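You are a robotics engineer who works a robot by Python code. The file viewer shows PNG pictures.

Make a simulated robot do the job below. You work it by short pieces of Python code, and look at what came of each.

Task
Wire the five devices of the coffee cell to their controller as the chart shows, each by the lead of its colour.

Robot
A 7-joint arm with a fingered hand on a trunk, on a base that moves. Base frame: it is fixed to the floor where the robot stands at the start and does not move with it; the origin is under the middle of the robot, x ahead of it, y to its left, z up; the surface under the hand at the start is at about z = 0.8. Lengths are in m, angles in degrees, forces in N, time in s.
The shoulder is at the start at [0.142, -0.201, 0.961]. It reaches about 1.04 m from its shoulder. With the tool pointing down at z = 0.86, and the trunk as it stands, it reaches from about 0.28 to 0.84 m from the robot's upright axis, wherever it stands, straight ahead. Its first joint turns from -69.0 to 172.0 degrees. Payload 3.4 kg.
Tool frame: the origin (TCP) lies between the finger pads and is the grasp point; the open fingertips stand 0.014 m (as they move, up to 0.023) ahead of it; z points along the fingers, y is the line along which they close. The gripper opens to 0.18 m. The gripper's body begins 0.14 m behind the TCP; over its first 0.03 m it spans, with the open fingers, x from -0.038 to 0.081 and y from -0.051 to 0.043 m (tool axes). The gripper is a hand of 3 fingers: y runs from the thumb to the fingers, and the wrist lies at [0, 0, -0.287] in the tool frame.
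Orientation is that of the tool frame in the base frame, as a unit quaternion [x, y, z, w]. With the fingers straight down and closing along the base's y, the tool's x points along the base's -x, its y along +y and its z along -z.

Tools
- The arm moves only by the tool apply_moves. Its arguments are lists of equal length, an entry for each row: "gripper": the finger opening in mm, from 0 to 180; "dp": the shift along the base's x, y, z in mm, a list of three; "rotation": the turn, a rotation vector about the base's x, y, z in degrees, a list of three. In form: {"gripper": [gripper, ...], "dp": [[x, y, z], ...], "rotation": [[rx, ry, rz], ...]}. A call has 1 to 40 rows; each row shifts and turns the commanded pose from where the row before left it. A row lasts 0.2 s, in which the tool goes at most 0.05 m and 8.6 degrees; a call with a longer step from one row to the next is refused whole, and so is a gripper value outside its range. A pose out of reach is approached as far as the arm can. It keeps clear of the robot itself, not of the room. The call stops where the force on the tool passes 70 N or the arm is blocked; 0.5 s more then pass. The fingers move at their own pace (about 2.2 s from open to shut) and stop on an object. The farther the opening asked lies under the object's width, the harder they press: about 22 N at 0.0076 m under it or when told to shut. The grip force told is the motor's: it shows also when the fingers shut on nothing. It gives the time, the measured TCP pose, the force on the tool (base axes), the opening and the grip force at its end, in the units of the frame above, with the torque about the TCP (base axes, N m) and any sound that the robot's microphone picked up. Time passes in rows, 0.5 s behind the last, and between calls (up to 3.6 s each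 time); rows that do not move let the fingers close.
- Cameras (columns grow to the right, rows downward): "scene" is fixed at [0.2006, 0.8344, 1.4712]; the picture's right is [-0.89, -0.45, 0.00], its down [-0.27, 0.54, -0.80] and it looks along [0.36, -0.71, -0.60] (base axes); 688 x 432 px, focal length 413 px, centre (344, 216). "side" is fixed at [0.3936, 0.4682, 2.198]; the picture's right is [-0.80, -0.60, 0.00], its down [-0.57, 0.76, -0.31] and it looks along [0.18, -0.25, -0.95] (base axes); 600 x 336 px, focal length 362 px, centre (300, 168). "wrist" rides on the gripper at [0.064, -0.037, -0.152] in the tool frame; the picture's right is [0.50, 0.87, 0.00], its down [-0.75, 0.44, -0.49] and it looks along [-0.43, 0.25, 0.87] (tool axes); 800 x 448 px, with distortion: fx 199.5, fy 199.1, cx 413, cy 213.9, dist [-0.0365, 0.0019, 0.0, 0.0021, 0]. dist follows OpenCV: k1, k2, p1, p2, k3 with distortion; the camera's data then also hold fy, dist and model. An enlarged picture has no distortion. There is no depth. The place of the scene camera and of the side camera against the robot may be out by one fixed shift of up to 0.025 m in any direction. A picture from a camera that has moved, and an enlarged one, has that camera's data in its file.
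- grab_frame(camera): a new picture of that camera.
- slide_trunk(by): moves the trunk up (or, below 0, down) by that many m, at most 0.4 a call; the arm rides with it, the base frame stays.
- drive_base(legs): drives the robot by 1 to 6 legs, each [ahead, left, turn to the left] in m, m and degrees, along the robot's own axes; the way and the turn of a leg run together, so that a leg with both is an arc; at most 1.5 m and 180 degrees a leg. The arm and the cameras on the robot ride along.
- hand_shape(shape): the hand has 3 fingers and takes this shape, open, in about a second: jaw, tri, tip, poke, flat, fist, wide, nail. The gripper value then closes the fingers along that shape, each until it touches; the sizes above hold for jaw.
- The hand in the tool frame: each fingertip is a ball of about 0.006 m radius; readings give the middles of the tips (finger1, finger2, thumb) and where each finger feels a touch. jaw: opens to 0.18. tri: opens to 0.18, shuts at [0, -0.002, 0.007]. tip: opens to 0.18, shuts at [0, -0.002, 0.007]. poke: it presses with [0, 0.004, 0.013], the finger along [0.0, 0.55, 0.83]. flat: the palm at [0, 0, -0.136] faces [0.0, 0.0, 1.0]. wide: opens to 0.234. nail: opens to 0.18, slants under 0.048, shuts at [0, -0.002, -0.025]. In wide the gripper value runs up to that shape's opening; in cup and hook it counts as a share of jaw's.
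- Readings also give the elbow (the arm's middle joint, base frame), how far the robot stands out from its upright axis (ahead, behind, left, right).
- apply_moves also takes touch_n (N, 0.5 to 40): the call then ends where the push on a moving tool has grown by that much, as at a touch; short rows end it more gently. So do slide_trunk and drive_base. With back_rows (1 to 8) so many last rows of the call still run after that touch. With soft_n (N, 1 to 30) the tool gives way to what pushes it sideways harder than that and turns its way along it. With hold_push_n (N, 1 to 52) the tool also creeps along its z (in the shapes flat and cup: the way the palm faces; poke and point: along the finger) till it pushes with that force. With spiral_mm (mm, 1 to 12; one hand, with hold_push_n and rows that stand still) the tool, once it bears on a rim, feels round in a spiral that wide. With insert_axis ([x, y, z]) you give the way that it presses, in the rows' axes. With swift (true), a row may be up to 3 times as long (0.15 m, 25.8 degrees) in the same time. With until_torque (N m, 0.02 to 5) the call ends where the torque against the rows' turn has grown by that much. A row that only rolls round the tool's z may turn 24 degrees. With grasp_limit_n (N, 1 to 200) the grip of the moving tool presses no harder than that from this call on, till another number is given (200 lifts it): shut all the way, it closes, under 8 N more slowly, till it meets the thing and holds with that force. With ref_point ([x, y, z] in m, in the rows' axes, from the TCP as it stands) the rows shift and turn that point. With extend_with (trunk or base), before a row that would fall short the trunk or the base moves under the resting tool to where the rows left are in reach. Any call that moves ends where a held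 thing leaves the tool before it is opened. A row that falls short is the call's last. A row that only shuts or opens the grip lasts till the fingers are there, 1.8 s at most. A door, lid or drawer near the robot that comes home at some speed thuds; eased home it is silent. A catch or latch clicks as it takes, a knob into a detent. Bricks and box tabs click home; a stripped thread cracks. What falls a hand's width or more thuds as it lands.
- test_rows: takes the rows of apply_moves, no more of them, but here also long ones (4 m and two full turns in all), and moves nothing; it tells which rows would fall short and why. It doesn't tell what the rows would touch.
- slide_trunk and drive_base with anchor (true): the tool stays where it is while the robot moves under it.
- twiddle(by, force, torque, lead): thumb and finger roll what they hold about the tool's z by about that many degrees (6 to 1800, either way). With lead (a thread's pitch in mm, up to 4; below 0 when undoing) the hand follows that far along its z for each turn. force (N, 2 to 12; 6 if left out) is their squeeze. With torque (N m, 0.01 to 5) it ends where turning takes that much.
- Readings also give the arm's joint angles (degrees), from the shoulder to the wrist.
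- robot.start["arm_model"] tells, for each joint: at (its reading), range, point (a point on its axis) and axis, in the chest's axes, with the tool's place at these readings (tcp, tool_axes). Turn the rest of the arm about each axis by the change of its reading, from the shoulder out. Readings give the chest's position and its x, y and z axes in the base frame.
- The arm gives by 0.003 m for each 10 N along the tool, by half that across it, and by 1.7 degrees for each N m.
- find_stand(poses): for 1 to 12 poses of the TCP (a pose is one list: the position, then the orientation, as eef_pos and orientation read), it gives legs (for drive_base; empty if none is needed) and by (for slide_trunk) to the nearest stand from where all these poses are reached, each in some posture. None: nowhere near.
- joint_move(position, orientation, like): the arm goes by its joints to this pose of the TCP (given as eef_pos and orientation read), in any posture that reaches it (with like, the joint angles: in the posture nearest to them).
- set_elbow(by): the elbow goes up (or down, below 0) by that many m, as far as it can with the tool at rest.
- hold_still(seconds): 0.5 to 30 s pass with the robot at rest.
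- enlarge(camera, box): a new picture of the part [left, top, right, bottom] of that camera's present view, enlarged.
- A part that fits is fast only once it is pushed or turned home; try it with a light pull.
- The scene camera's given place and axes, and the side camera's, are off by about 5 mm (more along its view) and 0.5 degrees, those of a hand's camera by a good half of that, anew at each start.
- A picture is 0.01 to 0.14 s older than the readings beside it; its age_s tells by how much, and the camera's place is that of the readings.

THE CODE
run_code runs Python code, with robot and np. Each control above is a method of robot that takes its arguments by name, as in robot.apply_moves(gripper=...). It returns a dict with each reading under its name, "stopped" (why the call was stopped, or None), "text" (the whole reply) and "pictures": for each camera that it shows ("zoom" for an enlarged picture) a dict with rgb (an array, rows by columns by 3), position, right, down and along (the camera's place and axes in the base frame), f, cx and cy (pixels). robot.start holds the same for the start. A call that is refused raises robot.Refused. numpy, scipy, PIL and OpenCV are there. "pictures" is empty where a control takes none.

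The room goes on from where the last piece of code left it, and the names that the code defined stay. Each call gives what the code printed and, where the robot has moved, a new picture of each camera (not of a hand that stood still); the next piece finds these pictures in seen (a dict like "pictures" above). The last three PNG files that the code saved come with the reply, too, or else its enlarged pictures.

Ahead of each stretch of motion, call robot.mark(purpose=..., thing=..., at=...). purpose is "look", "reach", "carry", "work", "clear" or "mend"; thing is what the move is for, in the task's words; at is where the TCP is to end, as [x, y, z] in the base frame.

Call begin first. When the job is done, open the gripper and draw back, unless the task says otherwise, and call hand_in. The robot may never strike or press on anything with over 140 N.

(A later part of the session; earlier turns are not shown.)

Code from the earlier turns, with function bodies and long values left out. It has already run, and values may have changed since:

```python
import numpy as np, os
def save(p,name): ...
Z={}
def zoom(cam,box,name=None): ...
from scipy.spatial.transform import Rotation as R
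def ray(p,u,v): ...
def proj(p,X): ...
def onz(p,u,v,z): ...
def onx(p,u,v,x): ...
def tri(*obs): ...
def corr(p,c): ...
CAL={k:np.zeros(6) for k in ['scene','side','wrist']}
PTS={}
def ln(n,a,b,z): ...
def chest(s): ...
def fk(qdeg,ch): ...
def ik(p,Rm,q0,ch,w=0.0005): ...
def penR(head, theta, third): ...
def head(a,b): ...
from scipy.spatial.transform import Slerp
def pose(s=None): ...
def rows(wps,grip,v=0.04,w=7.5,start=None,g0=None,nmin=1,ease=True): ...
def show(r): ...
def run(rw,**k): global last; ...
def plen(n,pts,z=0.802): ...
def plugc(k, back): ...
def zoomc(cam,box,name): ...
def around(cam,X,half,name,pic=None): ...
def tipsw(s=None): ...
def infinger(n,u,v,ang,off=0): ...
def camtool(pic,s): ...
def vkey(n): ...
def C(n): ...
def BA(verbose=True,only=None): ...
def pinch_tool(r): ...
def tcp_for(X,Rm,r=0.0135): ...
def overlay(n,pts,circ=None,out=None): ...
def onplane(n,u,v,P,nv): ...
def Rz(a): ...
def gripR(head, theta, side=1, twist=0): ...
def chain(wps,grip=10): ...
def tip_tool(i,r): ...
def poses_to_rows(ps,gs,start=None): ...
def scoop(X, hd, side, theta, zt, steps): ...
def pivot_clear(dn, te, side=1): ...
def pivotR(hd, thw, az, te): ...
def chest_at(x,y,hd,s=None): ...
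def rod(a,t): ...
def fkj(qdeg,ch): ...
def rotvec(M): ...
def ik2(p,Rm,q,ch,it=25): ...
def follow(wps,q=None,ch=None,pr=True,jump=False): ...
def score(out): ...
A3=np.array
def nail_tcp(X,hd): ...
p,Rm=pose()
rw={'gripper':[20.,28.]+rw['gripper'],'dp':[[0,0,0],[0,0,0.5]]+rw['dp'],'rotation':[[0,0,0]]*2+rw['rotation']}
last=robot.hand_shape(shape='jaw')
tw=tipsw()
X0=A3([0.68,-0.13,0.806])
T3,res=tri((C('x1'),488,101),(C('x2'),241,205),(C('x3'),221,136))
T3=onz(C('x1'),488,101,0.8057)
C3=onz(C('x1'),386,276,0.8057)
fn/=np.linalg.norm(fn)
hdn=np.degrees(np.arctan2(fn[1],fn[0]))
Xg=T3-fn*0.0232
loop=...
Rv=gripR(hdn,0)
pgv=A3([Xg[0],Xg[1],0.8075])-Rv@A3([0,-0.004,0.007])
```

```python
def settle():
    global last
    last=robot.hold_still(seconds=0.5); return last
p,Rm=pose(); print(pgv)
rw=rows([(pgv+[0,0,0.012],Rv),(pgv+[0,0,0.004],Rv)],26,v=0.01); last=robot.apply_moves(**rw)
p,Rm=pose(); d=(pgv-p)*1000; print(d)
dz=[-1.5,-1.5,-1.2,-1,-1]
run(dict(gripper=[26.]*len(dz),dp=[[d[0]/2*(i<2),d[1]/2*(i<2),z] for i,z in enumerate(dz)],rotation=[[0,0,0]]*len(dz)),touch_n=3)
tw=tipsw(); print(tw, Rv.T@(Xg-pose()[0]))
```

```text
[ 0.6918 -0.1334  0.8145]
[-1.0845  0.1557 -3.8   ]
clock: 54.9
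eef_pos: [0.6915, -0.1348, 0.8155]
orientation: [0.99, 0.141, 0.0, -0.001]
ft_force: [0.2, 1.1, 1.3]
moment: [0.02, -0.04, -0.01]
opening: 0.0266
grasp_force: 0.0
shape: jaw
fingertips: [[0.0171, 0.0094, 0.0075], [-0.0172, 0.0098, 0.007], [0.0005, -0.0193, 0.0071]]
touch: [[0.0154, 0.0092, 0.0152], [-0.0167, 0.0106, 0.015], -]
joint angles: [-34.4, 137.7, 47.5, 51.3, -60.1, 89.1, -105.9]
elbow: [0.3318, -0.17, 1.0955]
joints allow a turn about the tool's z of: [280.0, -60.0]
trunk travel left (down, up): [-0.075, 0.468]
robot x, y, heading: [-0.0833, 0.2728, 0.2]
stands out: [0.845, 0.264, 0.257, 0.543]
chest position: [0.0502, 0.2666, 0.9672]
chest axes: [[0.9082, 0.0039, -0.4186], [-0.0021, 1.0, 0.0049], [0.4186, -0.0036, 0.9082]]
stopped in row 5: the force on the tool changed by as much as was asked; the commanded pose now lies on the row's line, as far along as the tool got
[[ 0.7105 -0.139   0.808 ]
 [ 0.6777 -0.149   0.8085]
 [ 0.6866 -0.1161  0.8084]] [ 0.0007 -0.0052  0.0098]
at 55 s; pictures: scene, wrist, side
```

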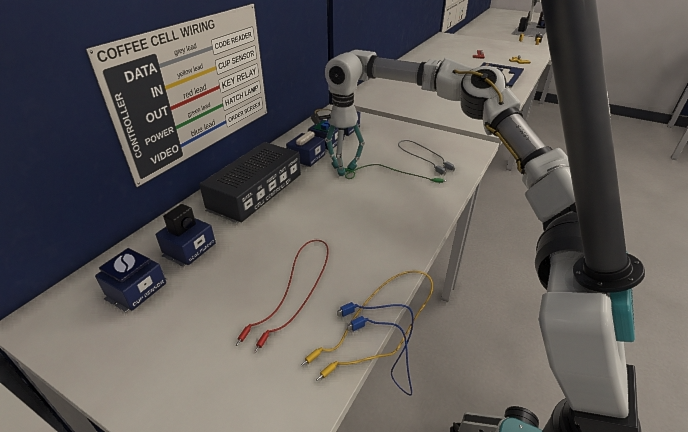

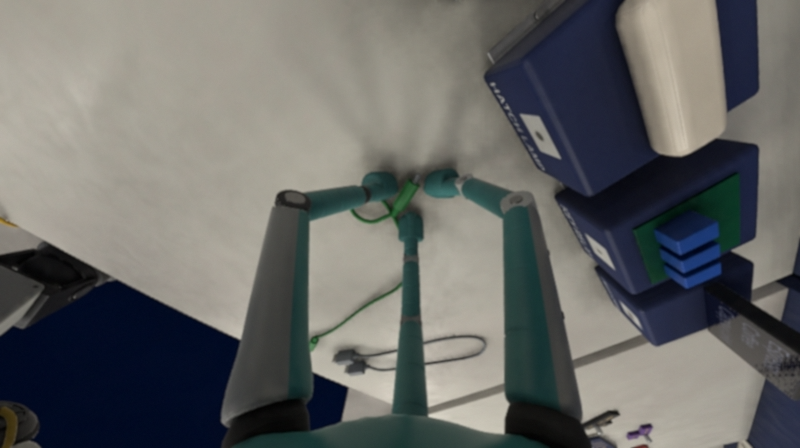

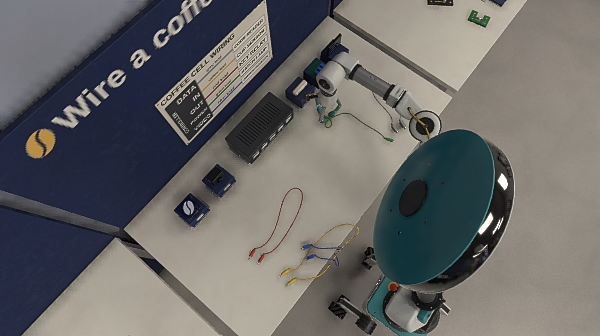

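```python
run(dict(gripper=[26.,0.,0.,0.],dp=[[0,0.8,-0.5],[0,0,0],[0,0,0],[0,0,0]],rotation=[[0,0,0]]*4),grasp_limit_n=5,hold_push_n=4)
tw=tipsw(); print(tw)
```

```text
clock: 56.5
eef_pos: [0.6915, -0.1332, 0.8135]
orientation: [0.99, 0.141, -0.001, -0.001]
ft_force: [0.0, -1.1, 2.6]
mean force: [0.43, 0.12, 2.89]
moment: [0.03, -0.01, -0.01]
opening: 0.0163
grasp_force: 4.9
shape: jaw
fingertips: [[0.0057, 0.0052, 0.0057], [-0.0056, 0.0047, 0.0062], [-0.0005, -0.0162, 0.0062]]
touch: [[0.0042, 0.0021, 0.0065], [-0.0042, 0.0007, 0.0064], [0.0003, -0.0124, 0.0078]]
joint angles: [-34.5, 137.7, 47.4, 51.3, -60.0, 89.0, -105.8]
elbow: [0.3325, -0.1687, 1.0971]
joints allow a turn about the tool's z of: [280.0, -60.0]
trunk travel left (down, up): [-0.075, 0.468]
robot x, y, heading: [-0.0833, 0.2728, 0.2]
stands out: [0.846, 0.264, 0.257, 0.542]
chest position: [0.0502, 0.2666, 0.9673]
chest axes: [[0.9082, 0.0039, -0.4185], [-0.0021, 1.0, 0.0049], [0.4185, -0.0036, 0.9082]]
[[ 0.6984 -0.1366  0.8078]
 [ 0.6874 -0.1393  0.8073]
 [ 0.6865 -0.1178  0.8073]]
at 57 s; pictures: scene, wrist, side
```

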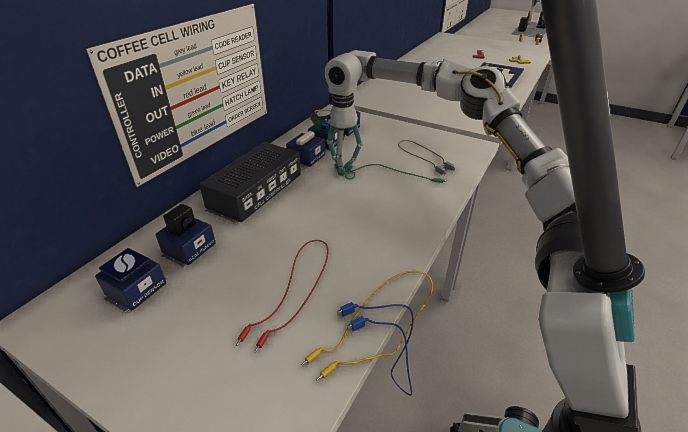

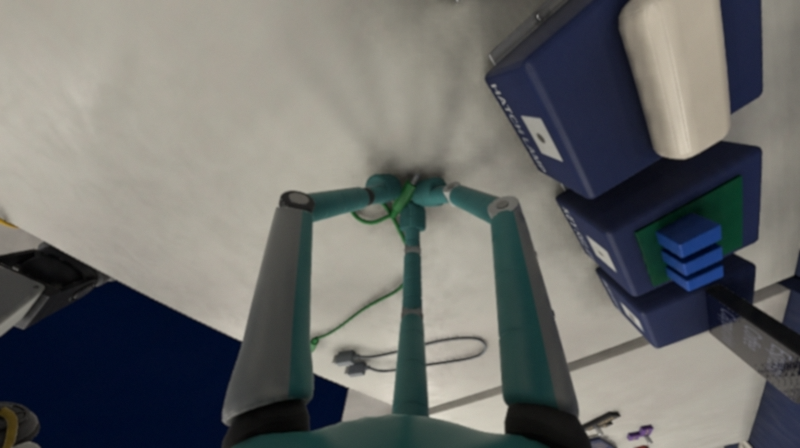

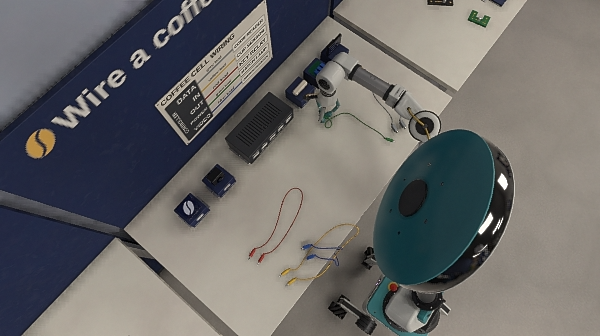

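```python
Cpl_t=A3([0,-0.0056,0.0075])
def lean_poses(X,R0,thws,hs,az=28,fw=0.004):
    # lean back about a level axis through the plug's middle; hs: height of that middle over the table
    e=R0@A3([np.cos(np.radians(az)),np.sin(np.radians(az)),0]); e[2]=0; e/=np.linalg.norm(e); ax=np.cross(e,[0,0,1.])
    ps=[]
    for t,h in zip(thws,hs):
        Rm=R.from_rotvec(ax*np.radians(t)).as_matrix()@R0
        ps.append((A3([X[0],X[1],0.8+h/1000])+e*fw*t/67-Rm@Cpl_t,Rm))
    return ps
p,R0g=pose(); Xc=p+R0g@Cpl_t; print(Xc)
thws=[2,7,14,21,28,35,42,49,56,62,66,67]; hs=[7,9,11,12.5,13.3,13.5,13.5,13.5,13.5,13.5,13.5,13.5]
LP=lean_poses(Xc,R0g,thws,hs); print(LP[-1][1][:,2])
rw=poses_to_rows(LP,[0]*len(LP)); print(robot.test_rows(**rw)['text']); o=follow([LP[5],LP[-1]])
robot.mark(purpose="work",thing="green lead, first plug, tipped nose-out in the fingers",at=[float(x) for x in LP[-1][0]])
run({k:v[:6] for k,v in rw.items()})
```

```text
[ 0.6899 -0.1278  0.806 ]
[ 0.9004 -0.1867 -0.3931]
every row is in reach
fingertips at the last pose, as now bent (base frame): [[0.695, -0.137, 0.822], [0.691, -0.14, 0.814], [0.693, -0.12, 0.809]]
[-18. 117.  44.  94. -93.  59. -77.] err 0.0 margin 17 elbow [ 0.21 -0.26  1.09] wrist [ 0.53 -0.1   1.06]
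[ -18.  104.   42.  121. -148.   52.  -38.] err 0.0 margin 16 elbow [ 0.16 -0.3   1.03] wrist [ 0.43 -0.08  0.93]
clock: 58.4
eef_pos: [0.6895, -0.1333, 0.8202]
orientation: [0.944, 0.13, 0.285, 0.101]
ft_force: [0.0, -1.2, 0.0]
moment: [0.01, -0.02, -0.02]
opening: 0.0113
grasp_force: 3.0
shape: jaw
fingertips: [[0.0046, 0.0022, 0.0062], [-0.0044, 0.0045, 0.0062], [-0.0006, -0.0122, 0.0059]]
touch: [-, -, [-0.0018, -0.0085, 0.0101]]
joint angles: [-16.3, 117.3, 43.1, 95.0, -92.8, 59.1, -75.9]
elbow: [0.2087, -0.2626, 1.0935]
joints allow a turn about the tool's z of: [250.0, -90.0]
trunk travel left (down, up): [-0.074, 0.468]
robot x, y, heading: [-0.0832, 0.2728, 0.2]
stands out: [0.795, 0.264, 0.257, 0.619]
chest position: [0.0486, 0.2658, 0.9682]
chest axes: [[0.9084, 0.0042, -0.418], [-0.0021, 1.0, 0.0055], [0.418, -0.0041, 0.9084]]
at 58 s; pictures: scene, wrist, side
```

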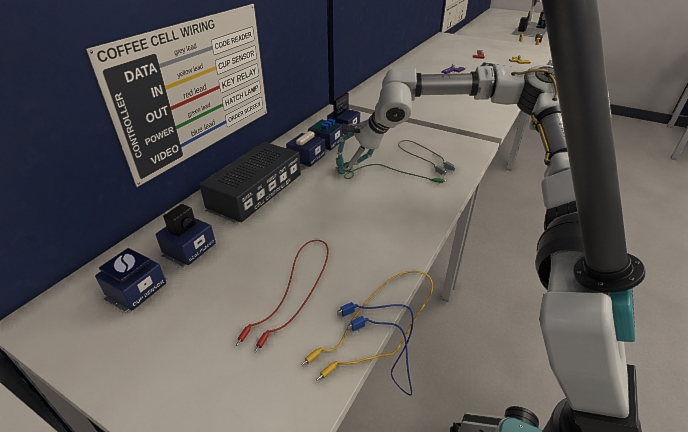

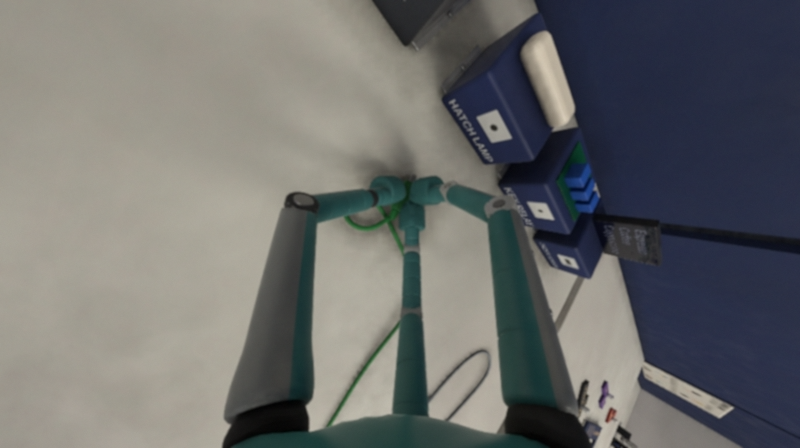

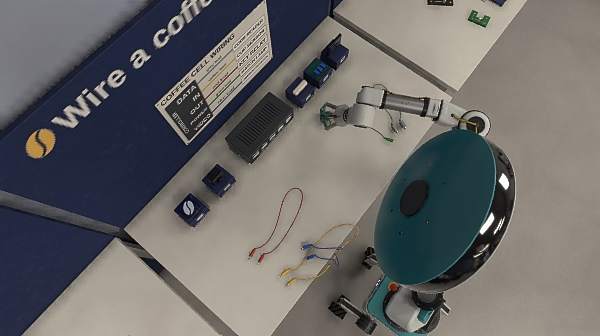

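```python
tw=tipsw(); print(tw)
zoomc('wrist',[355,150,475,250],'y1'); around('scene',Xc,25,'y2'); around('side',Xc,25,'y3')
for n in ['y1','y2','y3']: overlay(n,[],[(t,.006) for t in tw])
```

```text
[[ 0.6971 -0.1347  0.8181]
 [ 0.6903 -0.1396  0.8141]
 [ 0.6901 -0.1226  0.8118]]
at 58 s; pictures: y1.png, y2.png, y3.png
```

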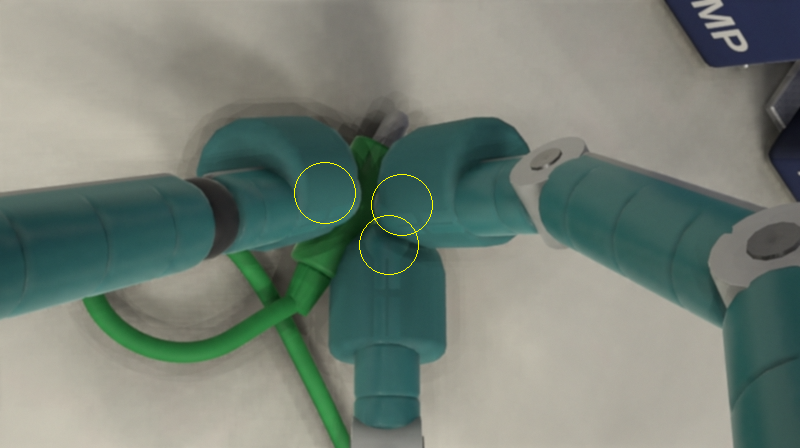

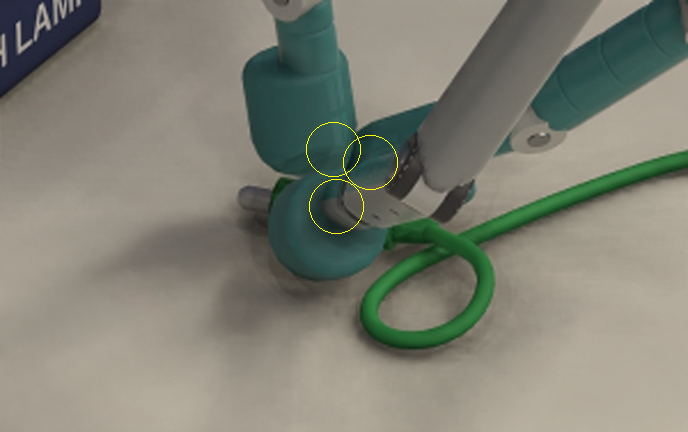

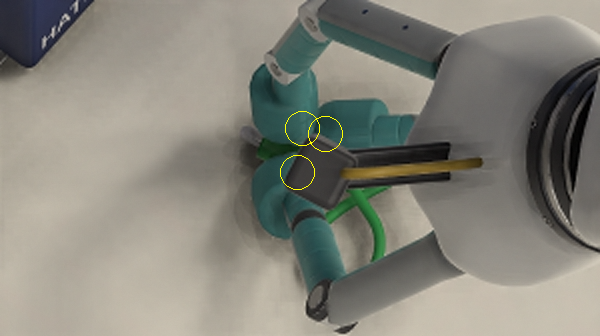

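```python
ct_p=A3([0.064,-0.037,-0.152]); ct_R=np.stack([[0.498,0.8672,0.0023],[-0.7543,0.4345,-0.492],[-0.4277,0.2434,0.8705]],1)
U,_,Vt=np.linalg.svd(ct_R); ct_R=U@Vt
def toolcam(n):
    q=dict(Z[n]); q['position']=ct_p; q['right'],q['down'],q['along']=ct_R.T
    return corr(q,CAL['wrist'])
def tool_onz(n,u,v,z):
    o,d=ray(toolcam(n),u,v); return (o+d*(z-o[2])/d[2])*1000
for n,pts in [('u3',[(433,77),(400,122),(300,295)]),('u5',[(428,76),(396,119),(300,293)]),('v1',[(561,268),(545,288),(501,367)]),('w1',[(452,85),(430,117),(362,240)])]:
    print(n,[tool_onz(n,u,v,-0.0235).round(1) for u,v in pts])
T4,res=tri((C('y1'),403,117),(C('y2'),241,199),(C('y3'),243,130)); print(T4,res)
C4=onz(C('y1'),303,306,0.8057); print(C4,np.linalg.norm(C4-T4))
f4=(T4-C4)/np.linalg.norm(T4-C4)
for t in tw:
    d=t-T4; print('along',d@f4,'offset',d-(d@f4)*f4,np.linalg.norm(d-(d@f4)*f4))
last=robot.hold_still(seconds=1.5); show(last)
```

```text
u3 [array([ 25. ,  -5.4, -23.5]), array([ 15.8,  -6.1, -23.5]), array([-22.3,  -4.6, -23.5])]
u5 [array([ 24.8,  -6.2, -23.5]), array([ 16. ,  -6.9, -23.5]), array([-21.9,  -4.8, -23.5])]
v1 [array([ 24. ,  -6.2, -23.5]), array([ 15.3,  -7.2, -23.5]), array([-20.7,  -5.4, -23.5])]
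w1 [array([ 25. ,  -6.5, -23.5]), array([ 16. ,  -6.8, -23.5]), array([-21.8,  -4.7, -23.5])]
[ 0.7173 -0.1294  0.8023] [1.1, 0.5, 0.8]
[ 0.6708 -0.1358  0.8057] 0.047110211772364706
along -0.02180688284467278 offset [ 0.0014 -0.0024  0.0142] 0.014435983751535491
along -0.028913567592903068 offset [ 0.0016 -0.0063  0.0097] 0.011643359983833406
along -0.026674385991313537 offset [-0.0009  0.0104  0.0076] 0.012896983853067846
clock: 59.9
eef_pos: [0.6893, -0.1333, 0.8201]
orientation: [0.945, 0.131, 0.284, 0.102]
ft_force: [-0.2, -0.4, 2.1]
mean force: [-0.52, 0.18, 2.05]
moment: [0.0, -0.01, 0.01]
opening: 0.0079
grasp_force: 4.8
shape: jaw
fingertips: [[0.0043, -0.0002, 0.0045], [-0.0057, 0.0047, 0.0068], [0.0001, -0.0094, 0.0057]]
touch: [-, -, [-0.0011, -0.0065, 0.0095]]
joint angles: [-16.4, 117.3, 43.1, 94.9, -92.6, 59.2, -76.0]
elbow: [0.2087, -0.2626, 1.0935]
trunk travel left (down, up): [-0.074, 0.468]
robot x, y, heading: [-0.0832, 0.2728, 0.2]
stands out: [0.793, 0.264, 0.257, 0.619]
chest position: [0.0484, 0.266, 0.9682]
chest axes: [[0.9085, 0.0041, -0.4179], [-0.002, 1.0, 0.0053], [0.4179, -0.004, 0.9085]]
at 60 s; pictures: scene, wrist, side
```

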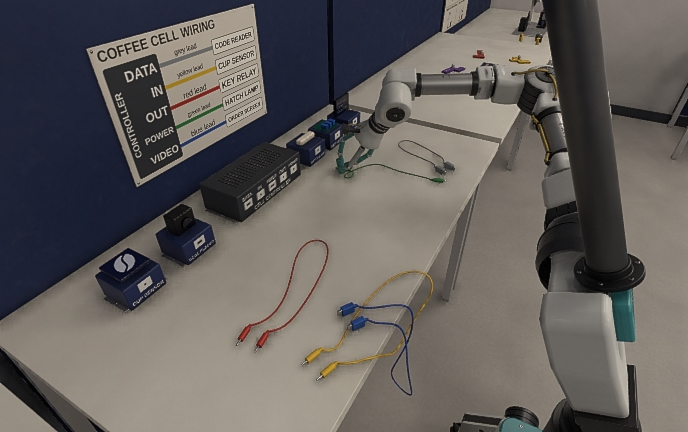

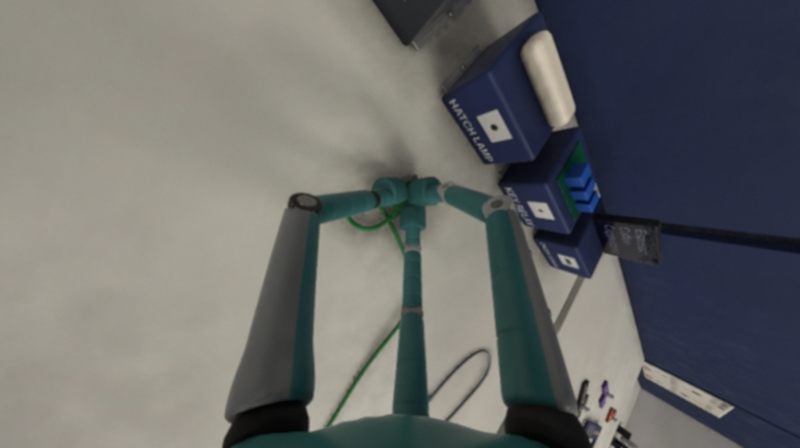

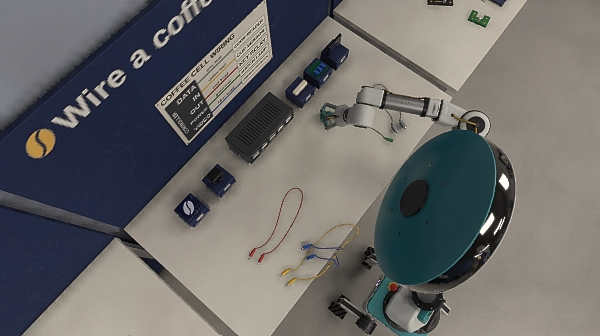

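```python
print('before: cone',tri((C('y1'),303,306),(C('y2'),433,229)))
tw=tipsw(); print(tw)
zoomc('wrist',[355,150,475,250],'y4'); around('scene',Xc,25,'y5'); around('side',Xc,25,'y6')
for n in ['y4','y5','y6']: overlay(n,[],[(t,.006) for t in tw])
```

```text
before: cone (array([ 0.6717, -0.1361,  0.804 ]), [0.9, 0.9])
[[ 0.6953 -0.1323  0.8186]
 [ 0.6894 -0.1403  0.8129]
 [ 0.6908 -0.1251  0.813 ]]
at 60 s; pictures: y4.png, y5.png, y6.png
```

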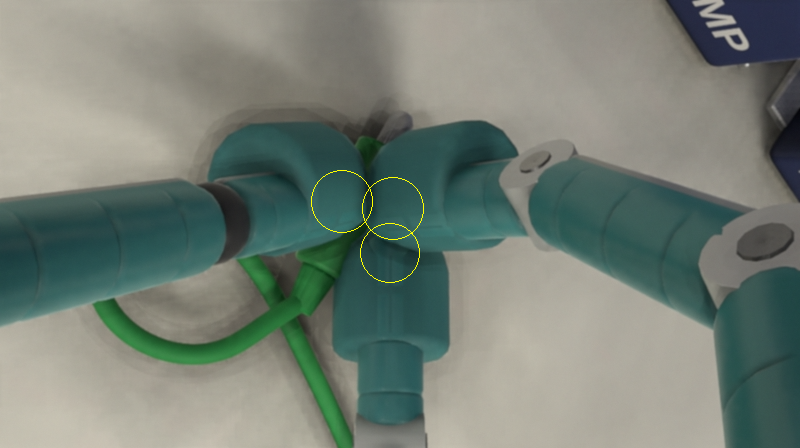

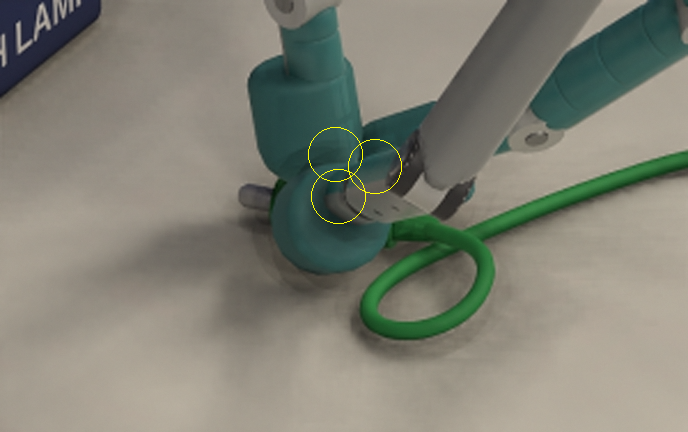

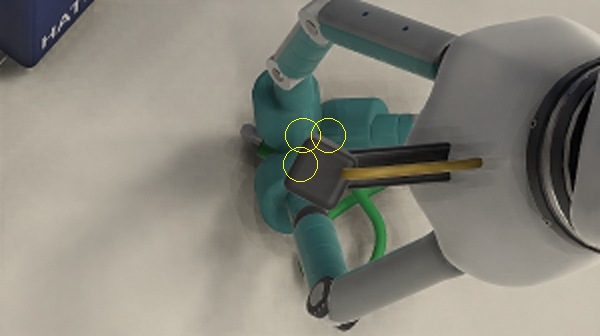

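```python
robot.mark(purpose="mend",thing="green lead, first plug, change of grip",at=[0.70,-0.13,0.80])
p,Rm=pose()
Rp=penR(8,32,'thumb'); Rmid=Slerp([0,1],R.from_matrix([Rm,Rp]))(0.1).as_matrix()
w=[(p+[-0.004,0,0.02],Rmid),(A3([0.672,-0.132,0.856]),Rp)]
rw=rows(w,26,v=0.02); rw={'gripper':[26.]+rw['gripper'],'dp':[[0,0,1.]]+rw['dp'],'rotation':[[0,0,0]]+rw['rotation']}
print(robot.test_rows(**rw)['text'])
run(rw,grasp_limit_n=200)
last=robot.hand_shape(shape='nail')
run(dict(gripper=[28.],dp=[[0,0,0]],rotation=[[0,0,0]]))
```

```text
every row is in reach
fingertips at the last pose, as now bent (base frame): [[0.675, -0.136, 0.853], [0.671, -0.127, 0.849], [0.684, -0.13, 0.858]]
clock: 63.9
eef_pos: [0.6723, -0.1319, 0.8565]
orientation: [0.727, -0.629, 0.18, -0.207]
ft_force: [0.3, -0.1, 0.1]
moment: [0.02, 0.01, -0.01]
opening: 0.0271
grasp_force: 0.0
shape: jaw
fingertips: [[0.0165, 0.0086, 0.0071], [-0.0172, 0.0102, 0.0075], [0.0004, -0.0205, 0.0073]]
joint angles: [-13.2, 112.8, 43.7, 89.7, -76.9, 61.9, 8.1]
elbow: [0.183, -0.2728, 1.0781]
joints allow a turn about the tool's z of: [200.0, -180.0]
trunk travel left (down, up): [-0.074, 0.468]
robot x, y, heading: [-0.0832, 0.2728, 0.2]
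stands out: [0.78, 0.264, 0.257, 0.628]
chest position: [0.0488, 0.2656, 0.9681]
chest axes: [[0.9083, 0.0043, -0.4184], [-0.002, 1.0, 0.0058], [0.4184, -0.0044, 0.9083]]
clock: 67.8
eef_pos: [0.6721, -0.1332, 0.8575]
orientation: [0.727, -0.629, 0.181, -0.208]
ft_force: [0.8, -0.4, 0.2]
mean force: [-0.2, 0.02, 0.04]
moment: [-0.01, 0.0, 0.02]
opening: 0.028
grasp_force: 0.3
shape: nail
fingertips: [[0.0168, 0.0107, -0.0249], [-0.0168, 0.0102, -0.0249], [-0.0008, -0.0199, -0.0245]]
joint angles: [-13.2, 112.8, 43.7, 89.8, -76.9, 61.9, 8.2]
elbow: [0.1821, -0.2758, 1.0804]
joints allow a turn about the tool's z of: [200.0, -180.0]
trunk travel left (down, up): [-0.074, 0.468]
robot x, y, heading: [-0.0832, 0.2728, 0.2]
stands out: [0.789, 0.264, 0.257, 0.628]
chest position: [0.0488, 0.2655, 0.9681]
chest axes: [[0.9083, 0.0043, -0.4183], [-0.002, 1.0, 0.0058], [0.4183, -0.0044, 0.9083]]
at 68 s; pictures: scene, wrist, side
```

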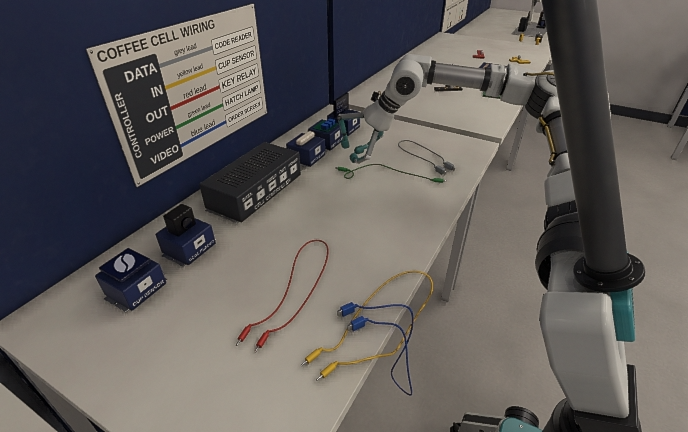

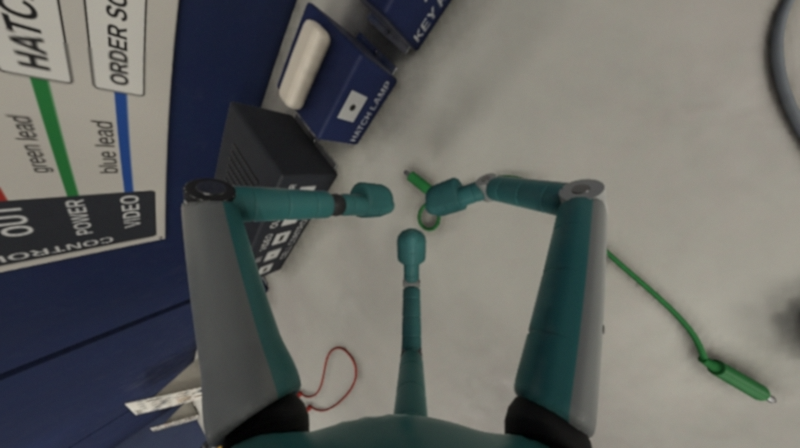

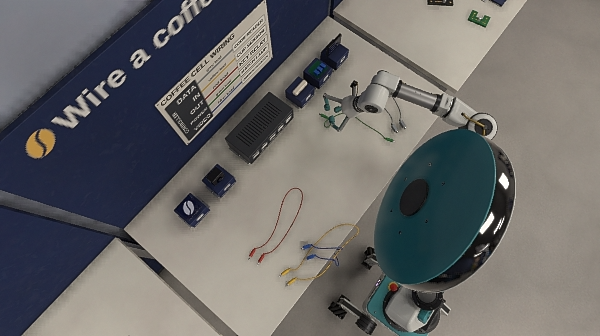

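```python
tw=tipsw(); X0=A3([0.685,-0.13,0.806])
around('wrist',X0,90,'aa1'); around('scene',X0,35,'aa2'); around('side',X0,30,'aa3')
for n in ['aa1','aa2','aa3']: overlay(n,[PTS['LAMP']],[(t,.006) for t in tw])
```

```text
at 68 s; pictures: aa1.png, aa2.png, aa3.png
```

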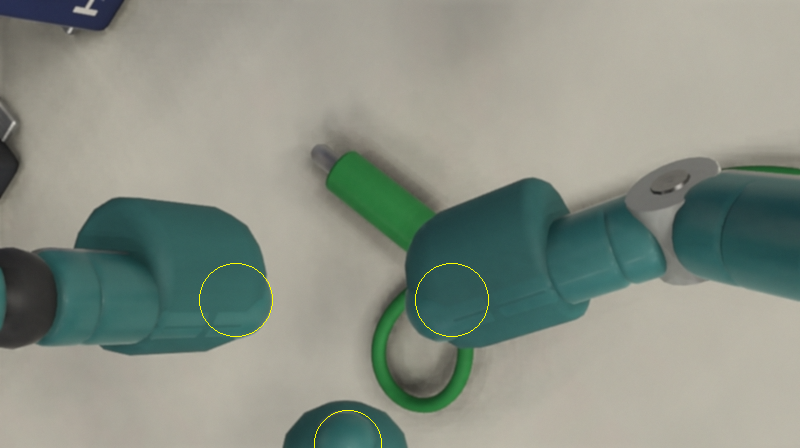

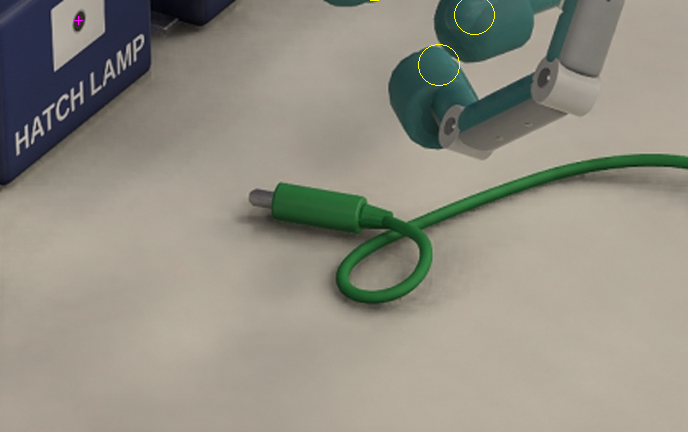

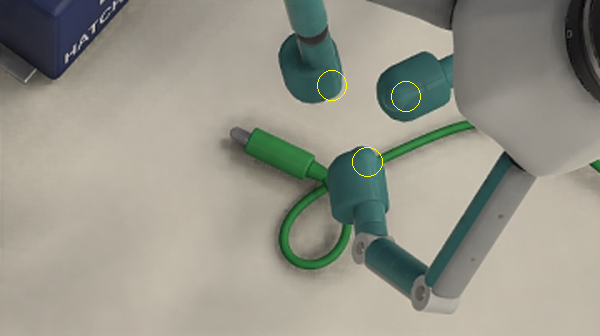

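```python
T5,res=tri((C('aa1'),316,149),(C('aa2'),249,197),(C('aa3'),231,131)); C5,res2=tri((C('aa2'),390,217),(C('aa3'),326,174)); print(T5,res,C5,res2)
T5=(onz(C('aa1'),316,149,.8057)+onz(C('aa2'),249,197,.8057)+onz(C('aa3'),231,131,.8057))/3
d5=onz(C('aa3'),231,131,.8057)-onz(C('aa3'),326,174,.8057)+onz(C('aa2'),249,197,.8057)-onz(C('aa2'),390,217,.8057); f5=d5/np.linalg.norm(d5); hdn=np.degrees(np.arctan2(f5[1],f5[0]))
print(T5,hdn,onz(C('aa1'),316,149,.8057))
Xg=T5-f5*(0.009+0.023)
TH=31; Rp=penR(hdn,TH,'thumb')
def pen_tcp(X,Rm,r,z=0.806): return A3([X[0],X[1],z])-Rm@A3([0,0.5*r,-0.0248])
# the pinch line moves forward as the fingers close from r=20 to 13 mm
p_open=pen_tcp(Xg-f5*0.003,Rp,0.020); print(Xg,p_open)
w=[(p_open+f5*0.010+[0,0,0.02],Rp),(p_open+f5*0.010+[0,0,0.005],Rp)]
run(rows(w,28,v=0.018)); settle(); print(tipsw())
```

```text
[ 0.717  -0.1274  0.804 ] [1.0, 0.4, 0.6] [ 0.6724 -0.1351  0.8055] [0.9, 0.9]
[ 0.7162 -0.1268  0.8057] 11.222165360292646 [ 0.7152 -0.1283  0.8057]
[ 0.6848 -0.133   0.8057] [ 0.7028 -0.1295  0.7899]
clock: 69.7
eef_pos: [0.7148, -0.1263, 0.7944]
orientation: [0.744, -0.613, 0.169, -0.207]
ft_force: [0.3, -2.0, 0.5]
moment: [0.0, -0.01, 0.02]
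opening: 0.028
grasp_force: 0.1
shape: nail
fingertips: [[0.0168, 0.0107, -0.0249], [-0.0168, 0.0102, -0.0249], [-0.0008, -0.0199, -0.0245]]
joint angles: [-23.3, 117.5, 42.7, 83.6, -72.2, 52.9, 1.7]
elbow: [0.2237, -0.2621, 1.077]
joints allow a turn about the tool's z of: [210.0, -170.0]
trunk travel left (down, up): [-0.074, 0.468]
robot x, y, heading: [-0.0832, 0.2728, 0.2]
stands out: [0.832, 0.264, 0.257, 0.615]
chest position: [0.0491, 0.2656, 0.968]
chest axes: [[0.9081, 0.0043, -0.4186], [-0.0021, 1.0, 0.0058], [0.4187, -0.0044, 0.9081]]
[[ 0.6963 -0.1471  0.81  ]
 [ 0.6903 -0.1141  0.8103]
 [ 0.7189 -0.1248  0.8255]]
at 70 s; pictures: scene, wrist, side
```

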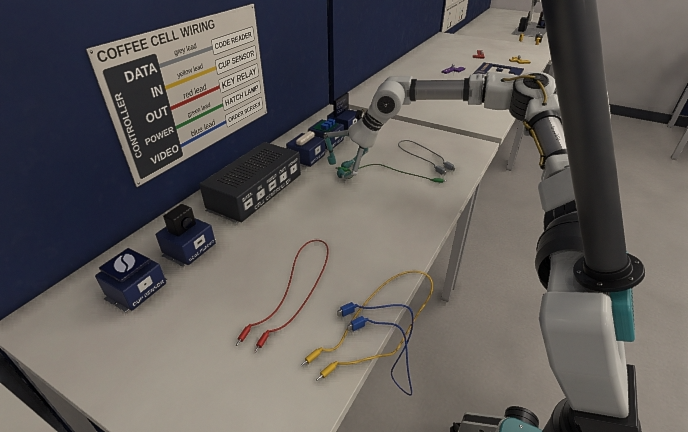

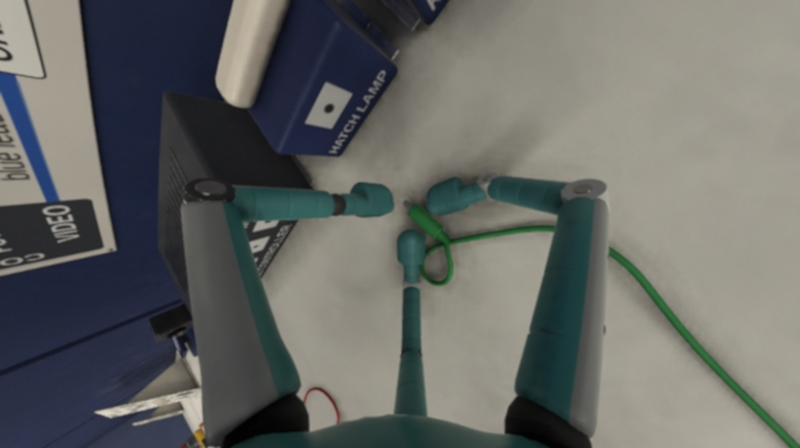

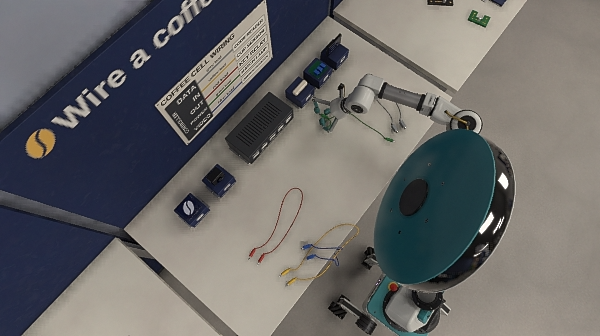

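```python
tw=tipsw()
zoomc('wrist',[345,160,485,270],'ab1'); around('scene',Xg,25,'ab2'); around('side',Xg,25,'ab3')
for n in ['ab1','ab2','ab3']: overlay(n,[T5,T5-f5*0.046,Xg],[(t,.006) for t in tw])
```

```text
at 70 s; pictures: ab1.png, ab2.png, ab3.png
```

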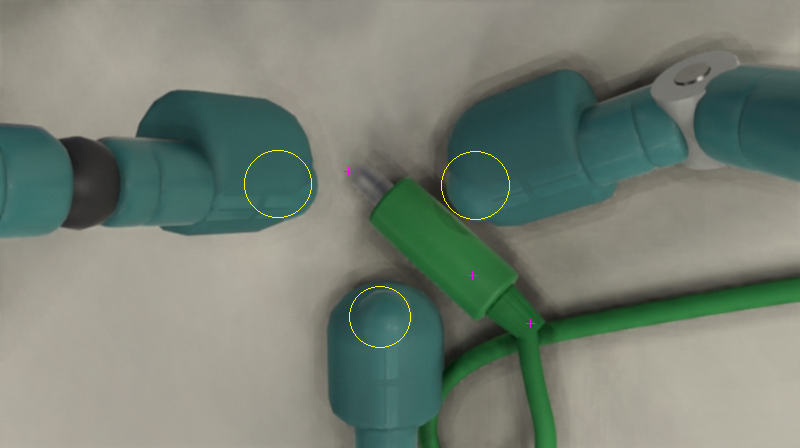

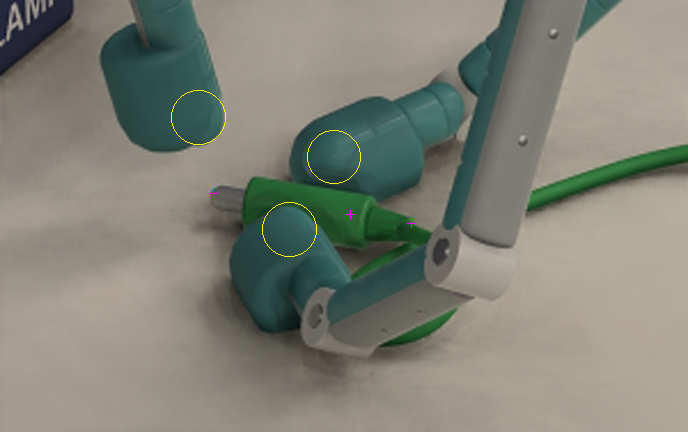

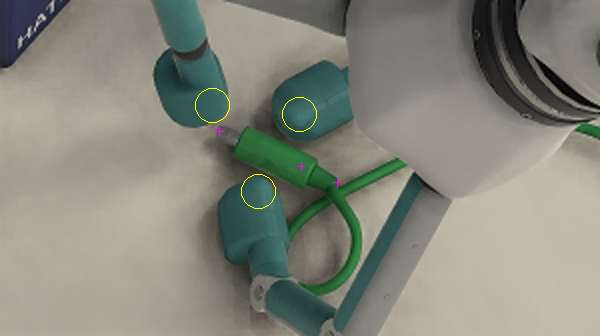

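```python
l5=np.cross([0,0,1.],f5)
run(dict(gripper=[28.]*4,dp=[[0,0,-1.5],[0,0,-1.3],[0,0,-1],[0,0,-1]],rotation=[[0,0,0]]*4),touch_n=2.5); print(tipsw())
p,Rm=pose(); tgt=p_open-f5*0.0005-l5*0.0007; d=(tgt-p)*1000; d[2]=0.3; print(d)
run(dict(gripper=[28.]*4,dp=[list(d*s) for s in [.2,.35,.3,.15]],rotation=[[0,0,0]]*4)); settle(); tw=tipsw(); print(tw, last.get('touch'), last['ft_force'])
```

```text
clock: 71.8
eef_pos: [0.7124, -0.1258, 0.7923]
orientation: [0.744, -0.613, 0.169, -0.206]
ft_force: [-0.1, -0.7, 2.0]
moment: [-0.02, 0.02, 0.02]
opening: 0.028
grasp_force: 0.0
shape: nail
fingertips: [[0.0168, 0.0107, -0.0249], [-0.0168, 0.0102, -0.0249], [-0.0008, -0.0199, -0.0245]]
touch: [[0.0225, 0.0184, -0.0193], [-0.0229, 0.0182, -0.0196], -]
joint angles: [-23.4, 117.5, 42.5, 83.7, -72.2, 52.6, 1.7]
elbow: [0.2241, -0.2594, 1.0735]
joints allow a turn about the tool's z of: [210.0, -170.0]
trunk travel left (down, up): [-0.074, 0.468]
robot x, y, heading: [-0.0833, 0.2728, 0.2]
stands out: [0.831, 0.264, 0.257, 0.615]
chest position: [0.0488, 0.2657, 0.9681]
chest axes: [[0.9083, 0.0042, -0.4184], [-0.002, 1.0, 0.0056], [0.4184, -0.0042, 0.9083]]
stopped in row 4: the force on the tool changed by as much as was asked; the commanded pose now lies on the row's line, as far along as the tool got
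[[ 0.6941 -0.1465  0.8082]
 [ 0.688  -0.1135  0.8084]
 [ 0.7167 -0.1242  0.8235]]
[-9.9111 -4.4355  0.3   ]
clock: 73.1
eef_pos: [0.7036, -0.1306, 0.793]
orientation: [0.745, -0.611, 0.17, -0.207]
ft_force: [0.3, 0.8, 2.6]
moment: [-0.02, 0.06, -0.03]
opening: 0.0289
grasp_force: 0.0
shape: nail
fingertips: [[0.0183, 0.01, -0.0245], [-0.0185, 0.0103, -0.0253], [-0.0008, -0.0199, -0.0245]]
touch: [[0.0246, 0.018, -0.02], [-0.0246, 0.0184, -0.0198], -]
joint angles: [-22.0, 115.8, 41.9, 85.3, -73.2, 53.1, 2.0]
elbow: [0.2146, -0.2639, 1.073]
joints allow a turn about the tool's z of: [220.0, -170.0]
trunk travel left (down, up): [-0.074, 0.468]
robot x, y, heading: [-0.0832, 0.2728, 0.2]
stands out: [0.821, 0.264, 0.257, 0.62]
chest position: [0.0488, 0.2658, 0.9681]
chest axes: [[0.9083, 0.0042, -0.4183], [-0.0021, 1.0, 0.0055], [0.4183, -0.0042, 0.9083]]
[[ 0.6859 -0.1527  0.8088]
 [ 0.6782 -0.1177  0.8089]
 [ 0.7076 -0.129   0.8246]] [[0.0234, 0.0179, -0.019], [-0.0237, 0.0175, -0.0193], None] [-0.3, 0.5, 2.8]
at 74 s; pictures: scene, wrist, side
```

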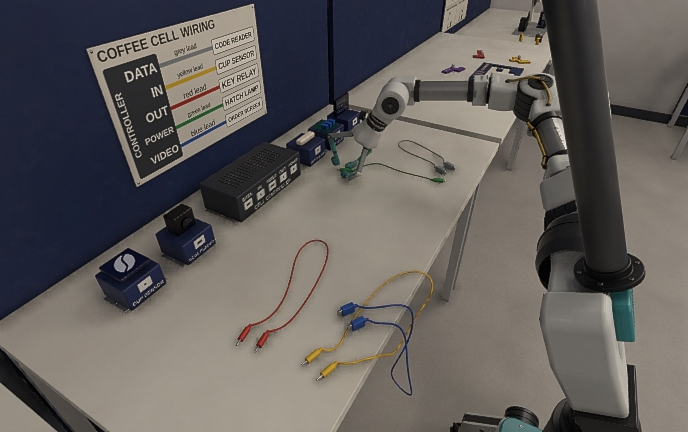

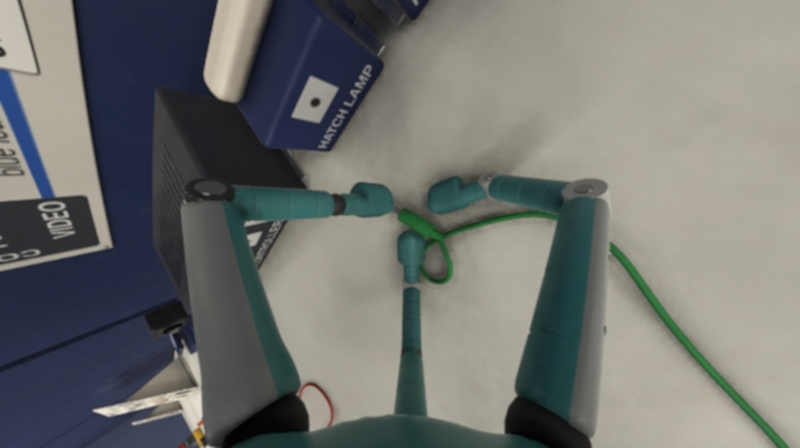

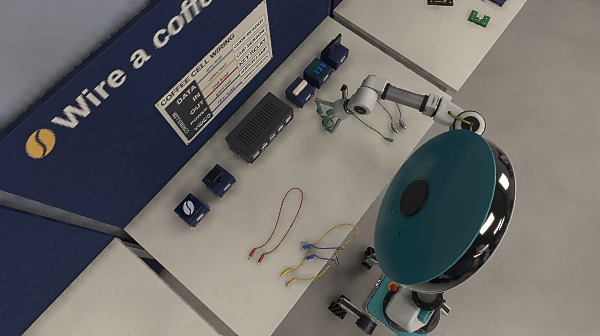

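```python
zoomc('wrist',[345,160,485,270],'ac1'); around('scene',Xg,25,'ac2'); around('side',Xg,25,'ac3')
for n in ['ac1','ac2','ac3']: overlay(n,[T5,T5-f5*0.046,Xg],[(t,.006) for t in tw])
```

```text
at 74 s; pictures: ac1.png, ac2.png, ac3.png
```

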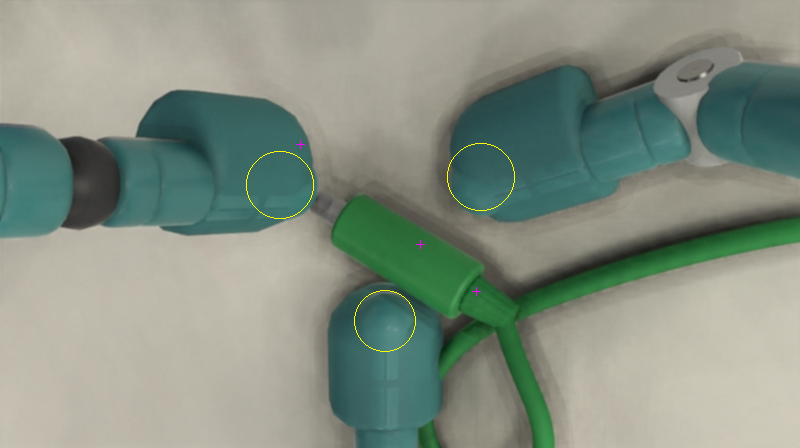

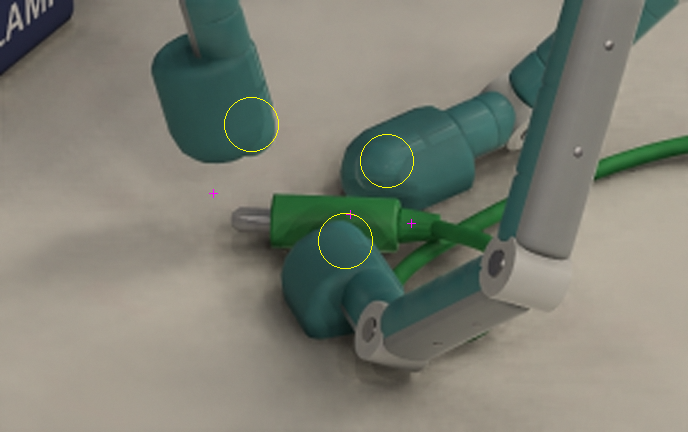

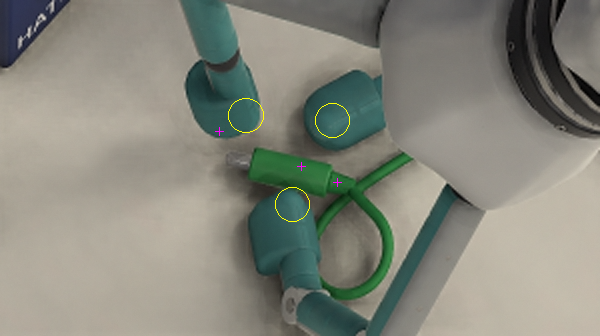

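```python
def plug_on_table(tips,cones,z=0.8057):
    Ts=np.array([onz(C(n),u,v,z) for n,u,v in tips]); Cs=np.array([onz(C(n),u,v,z) for n,u,v in cones])
    d=(Ts-Cs).mean(0); f=d/np.linalg.norm(d); print('tips',Ts[:,:2].round(4).tolist(),'len',np.linalg.norm(Ts-Cs,axis=1).round(4))
    return Ts,f,np.degrees(np.arctan2(f[1],f[0]))
Ts,f5,hdn=plug_on_table([('ac1',312,198),('ac2',232,218),('ac3',225,158)],[('ac1',512,318),('ac2',438,224),('ac3',355,187)]); T5=Ts[0]*0.5+Ts.mean(0)*0.5; print(T5,hdn)
Xg=T5-f5*0.032
TH=26; Rp=penR(hdn,TH,'thumb'); p_open=pen_tcp(Xg-f5*0.003,Rp,0.020,0.808)
p,Rm=pose()
run(rows([(p+[0,0,0.007],Rm),(p_open+[0,0,0.007],Rp)],28,v=0.006,w=6)); settle(); tw=tipsw(); print(tw)
```

```text
tips [[0.707, -0.1209], [0.7076, -0.1193], [0.7085, -0.1194]] len [0.047  0.046  0.0471]
[ 0.7073 -0.1204  0.8057] 22.851002700947582
clock: 75.8
eef_pos: [0.6923, -0.1265, 0.7952]
orientation: [0.813, -0.537, 0.126, -0.188]
ft_force: [-0.2, 0.7, 0.5]
moment: [-0.01, 0.03, 0.02]
opening: 0.028
grasp_force: 0.0
shape: nail
fingertips: [[0.0169, 0.0104, -0.0252], [-0.017, 0.0101, -0.0248], [-0.0008, -0.0199, -0.0245]]
joint angles: [-24.4, 117.0, 44.0, 80.2, -65.1, 59.7, -15.8]
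elbow: [0.2229, -0.26, 1.072]
joints allow a turn about the tool's z of: [230.0, -150.0]
trunk travel left (down, up): [-0.074, 0.468]
robot x, y, heading: [-0.0832, 0.2728, 0.2]
stands out: [0.819, 0.264, 0.257, 0.617]
chest position: [0.0491, 0.2655, 0.9681]
chest axes: [[0.9082, 0.0043, -0.4186], [-0.002, 1.0, 0.0058], [0.4186, -0.0044, 0.9082]]
[[ 0.6801 -0.1498  0.813 ]
 [ 0.6672 -0.1185  0.8127]
 [ 0.6984 -0.1228  0.8258]]
at 76 s; pictures: scene, wrist, side
```

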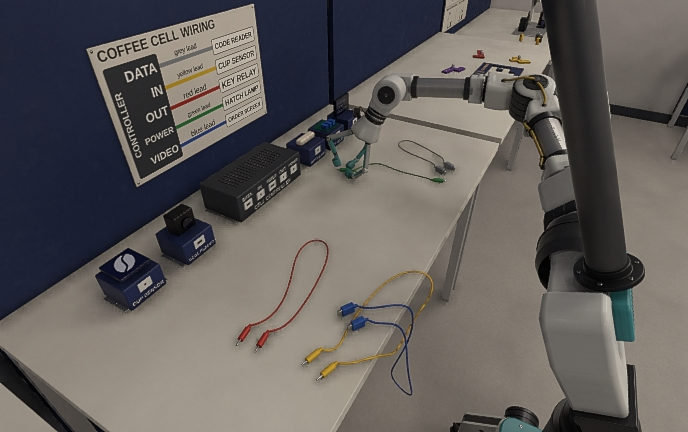

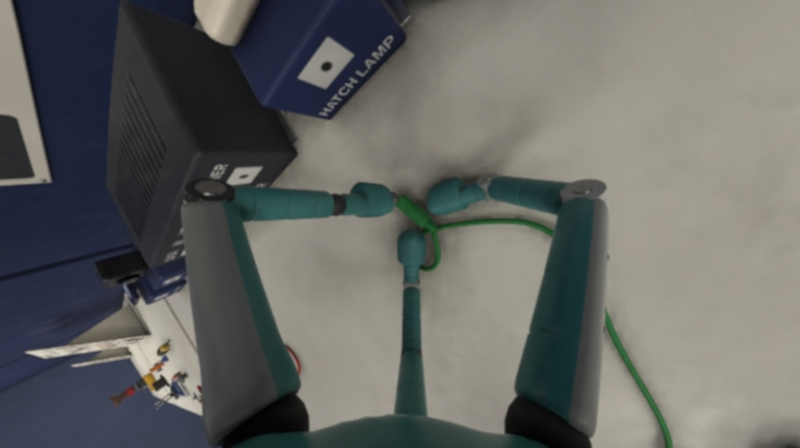

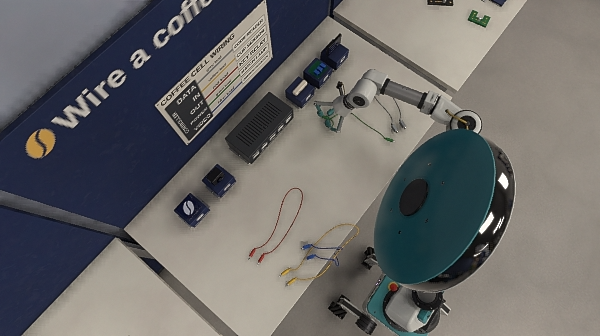

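```python
zoomc('wrist',[345,160,485,270],'ad1'); around('scene',Xg,25,'ad2'); around('side',Xg,25,'ad3')
for n in ['ad1','ad2','ad3']: overlay(n,[T5,T5-f5*0.046,Xg],[(t,.006) for t in tw])
```

```text
at 76 s; pictures: ad1.png, ad2.png, ad3.png
```

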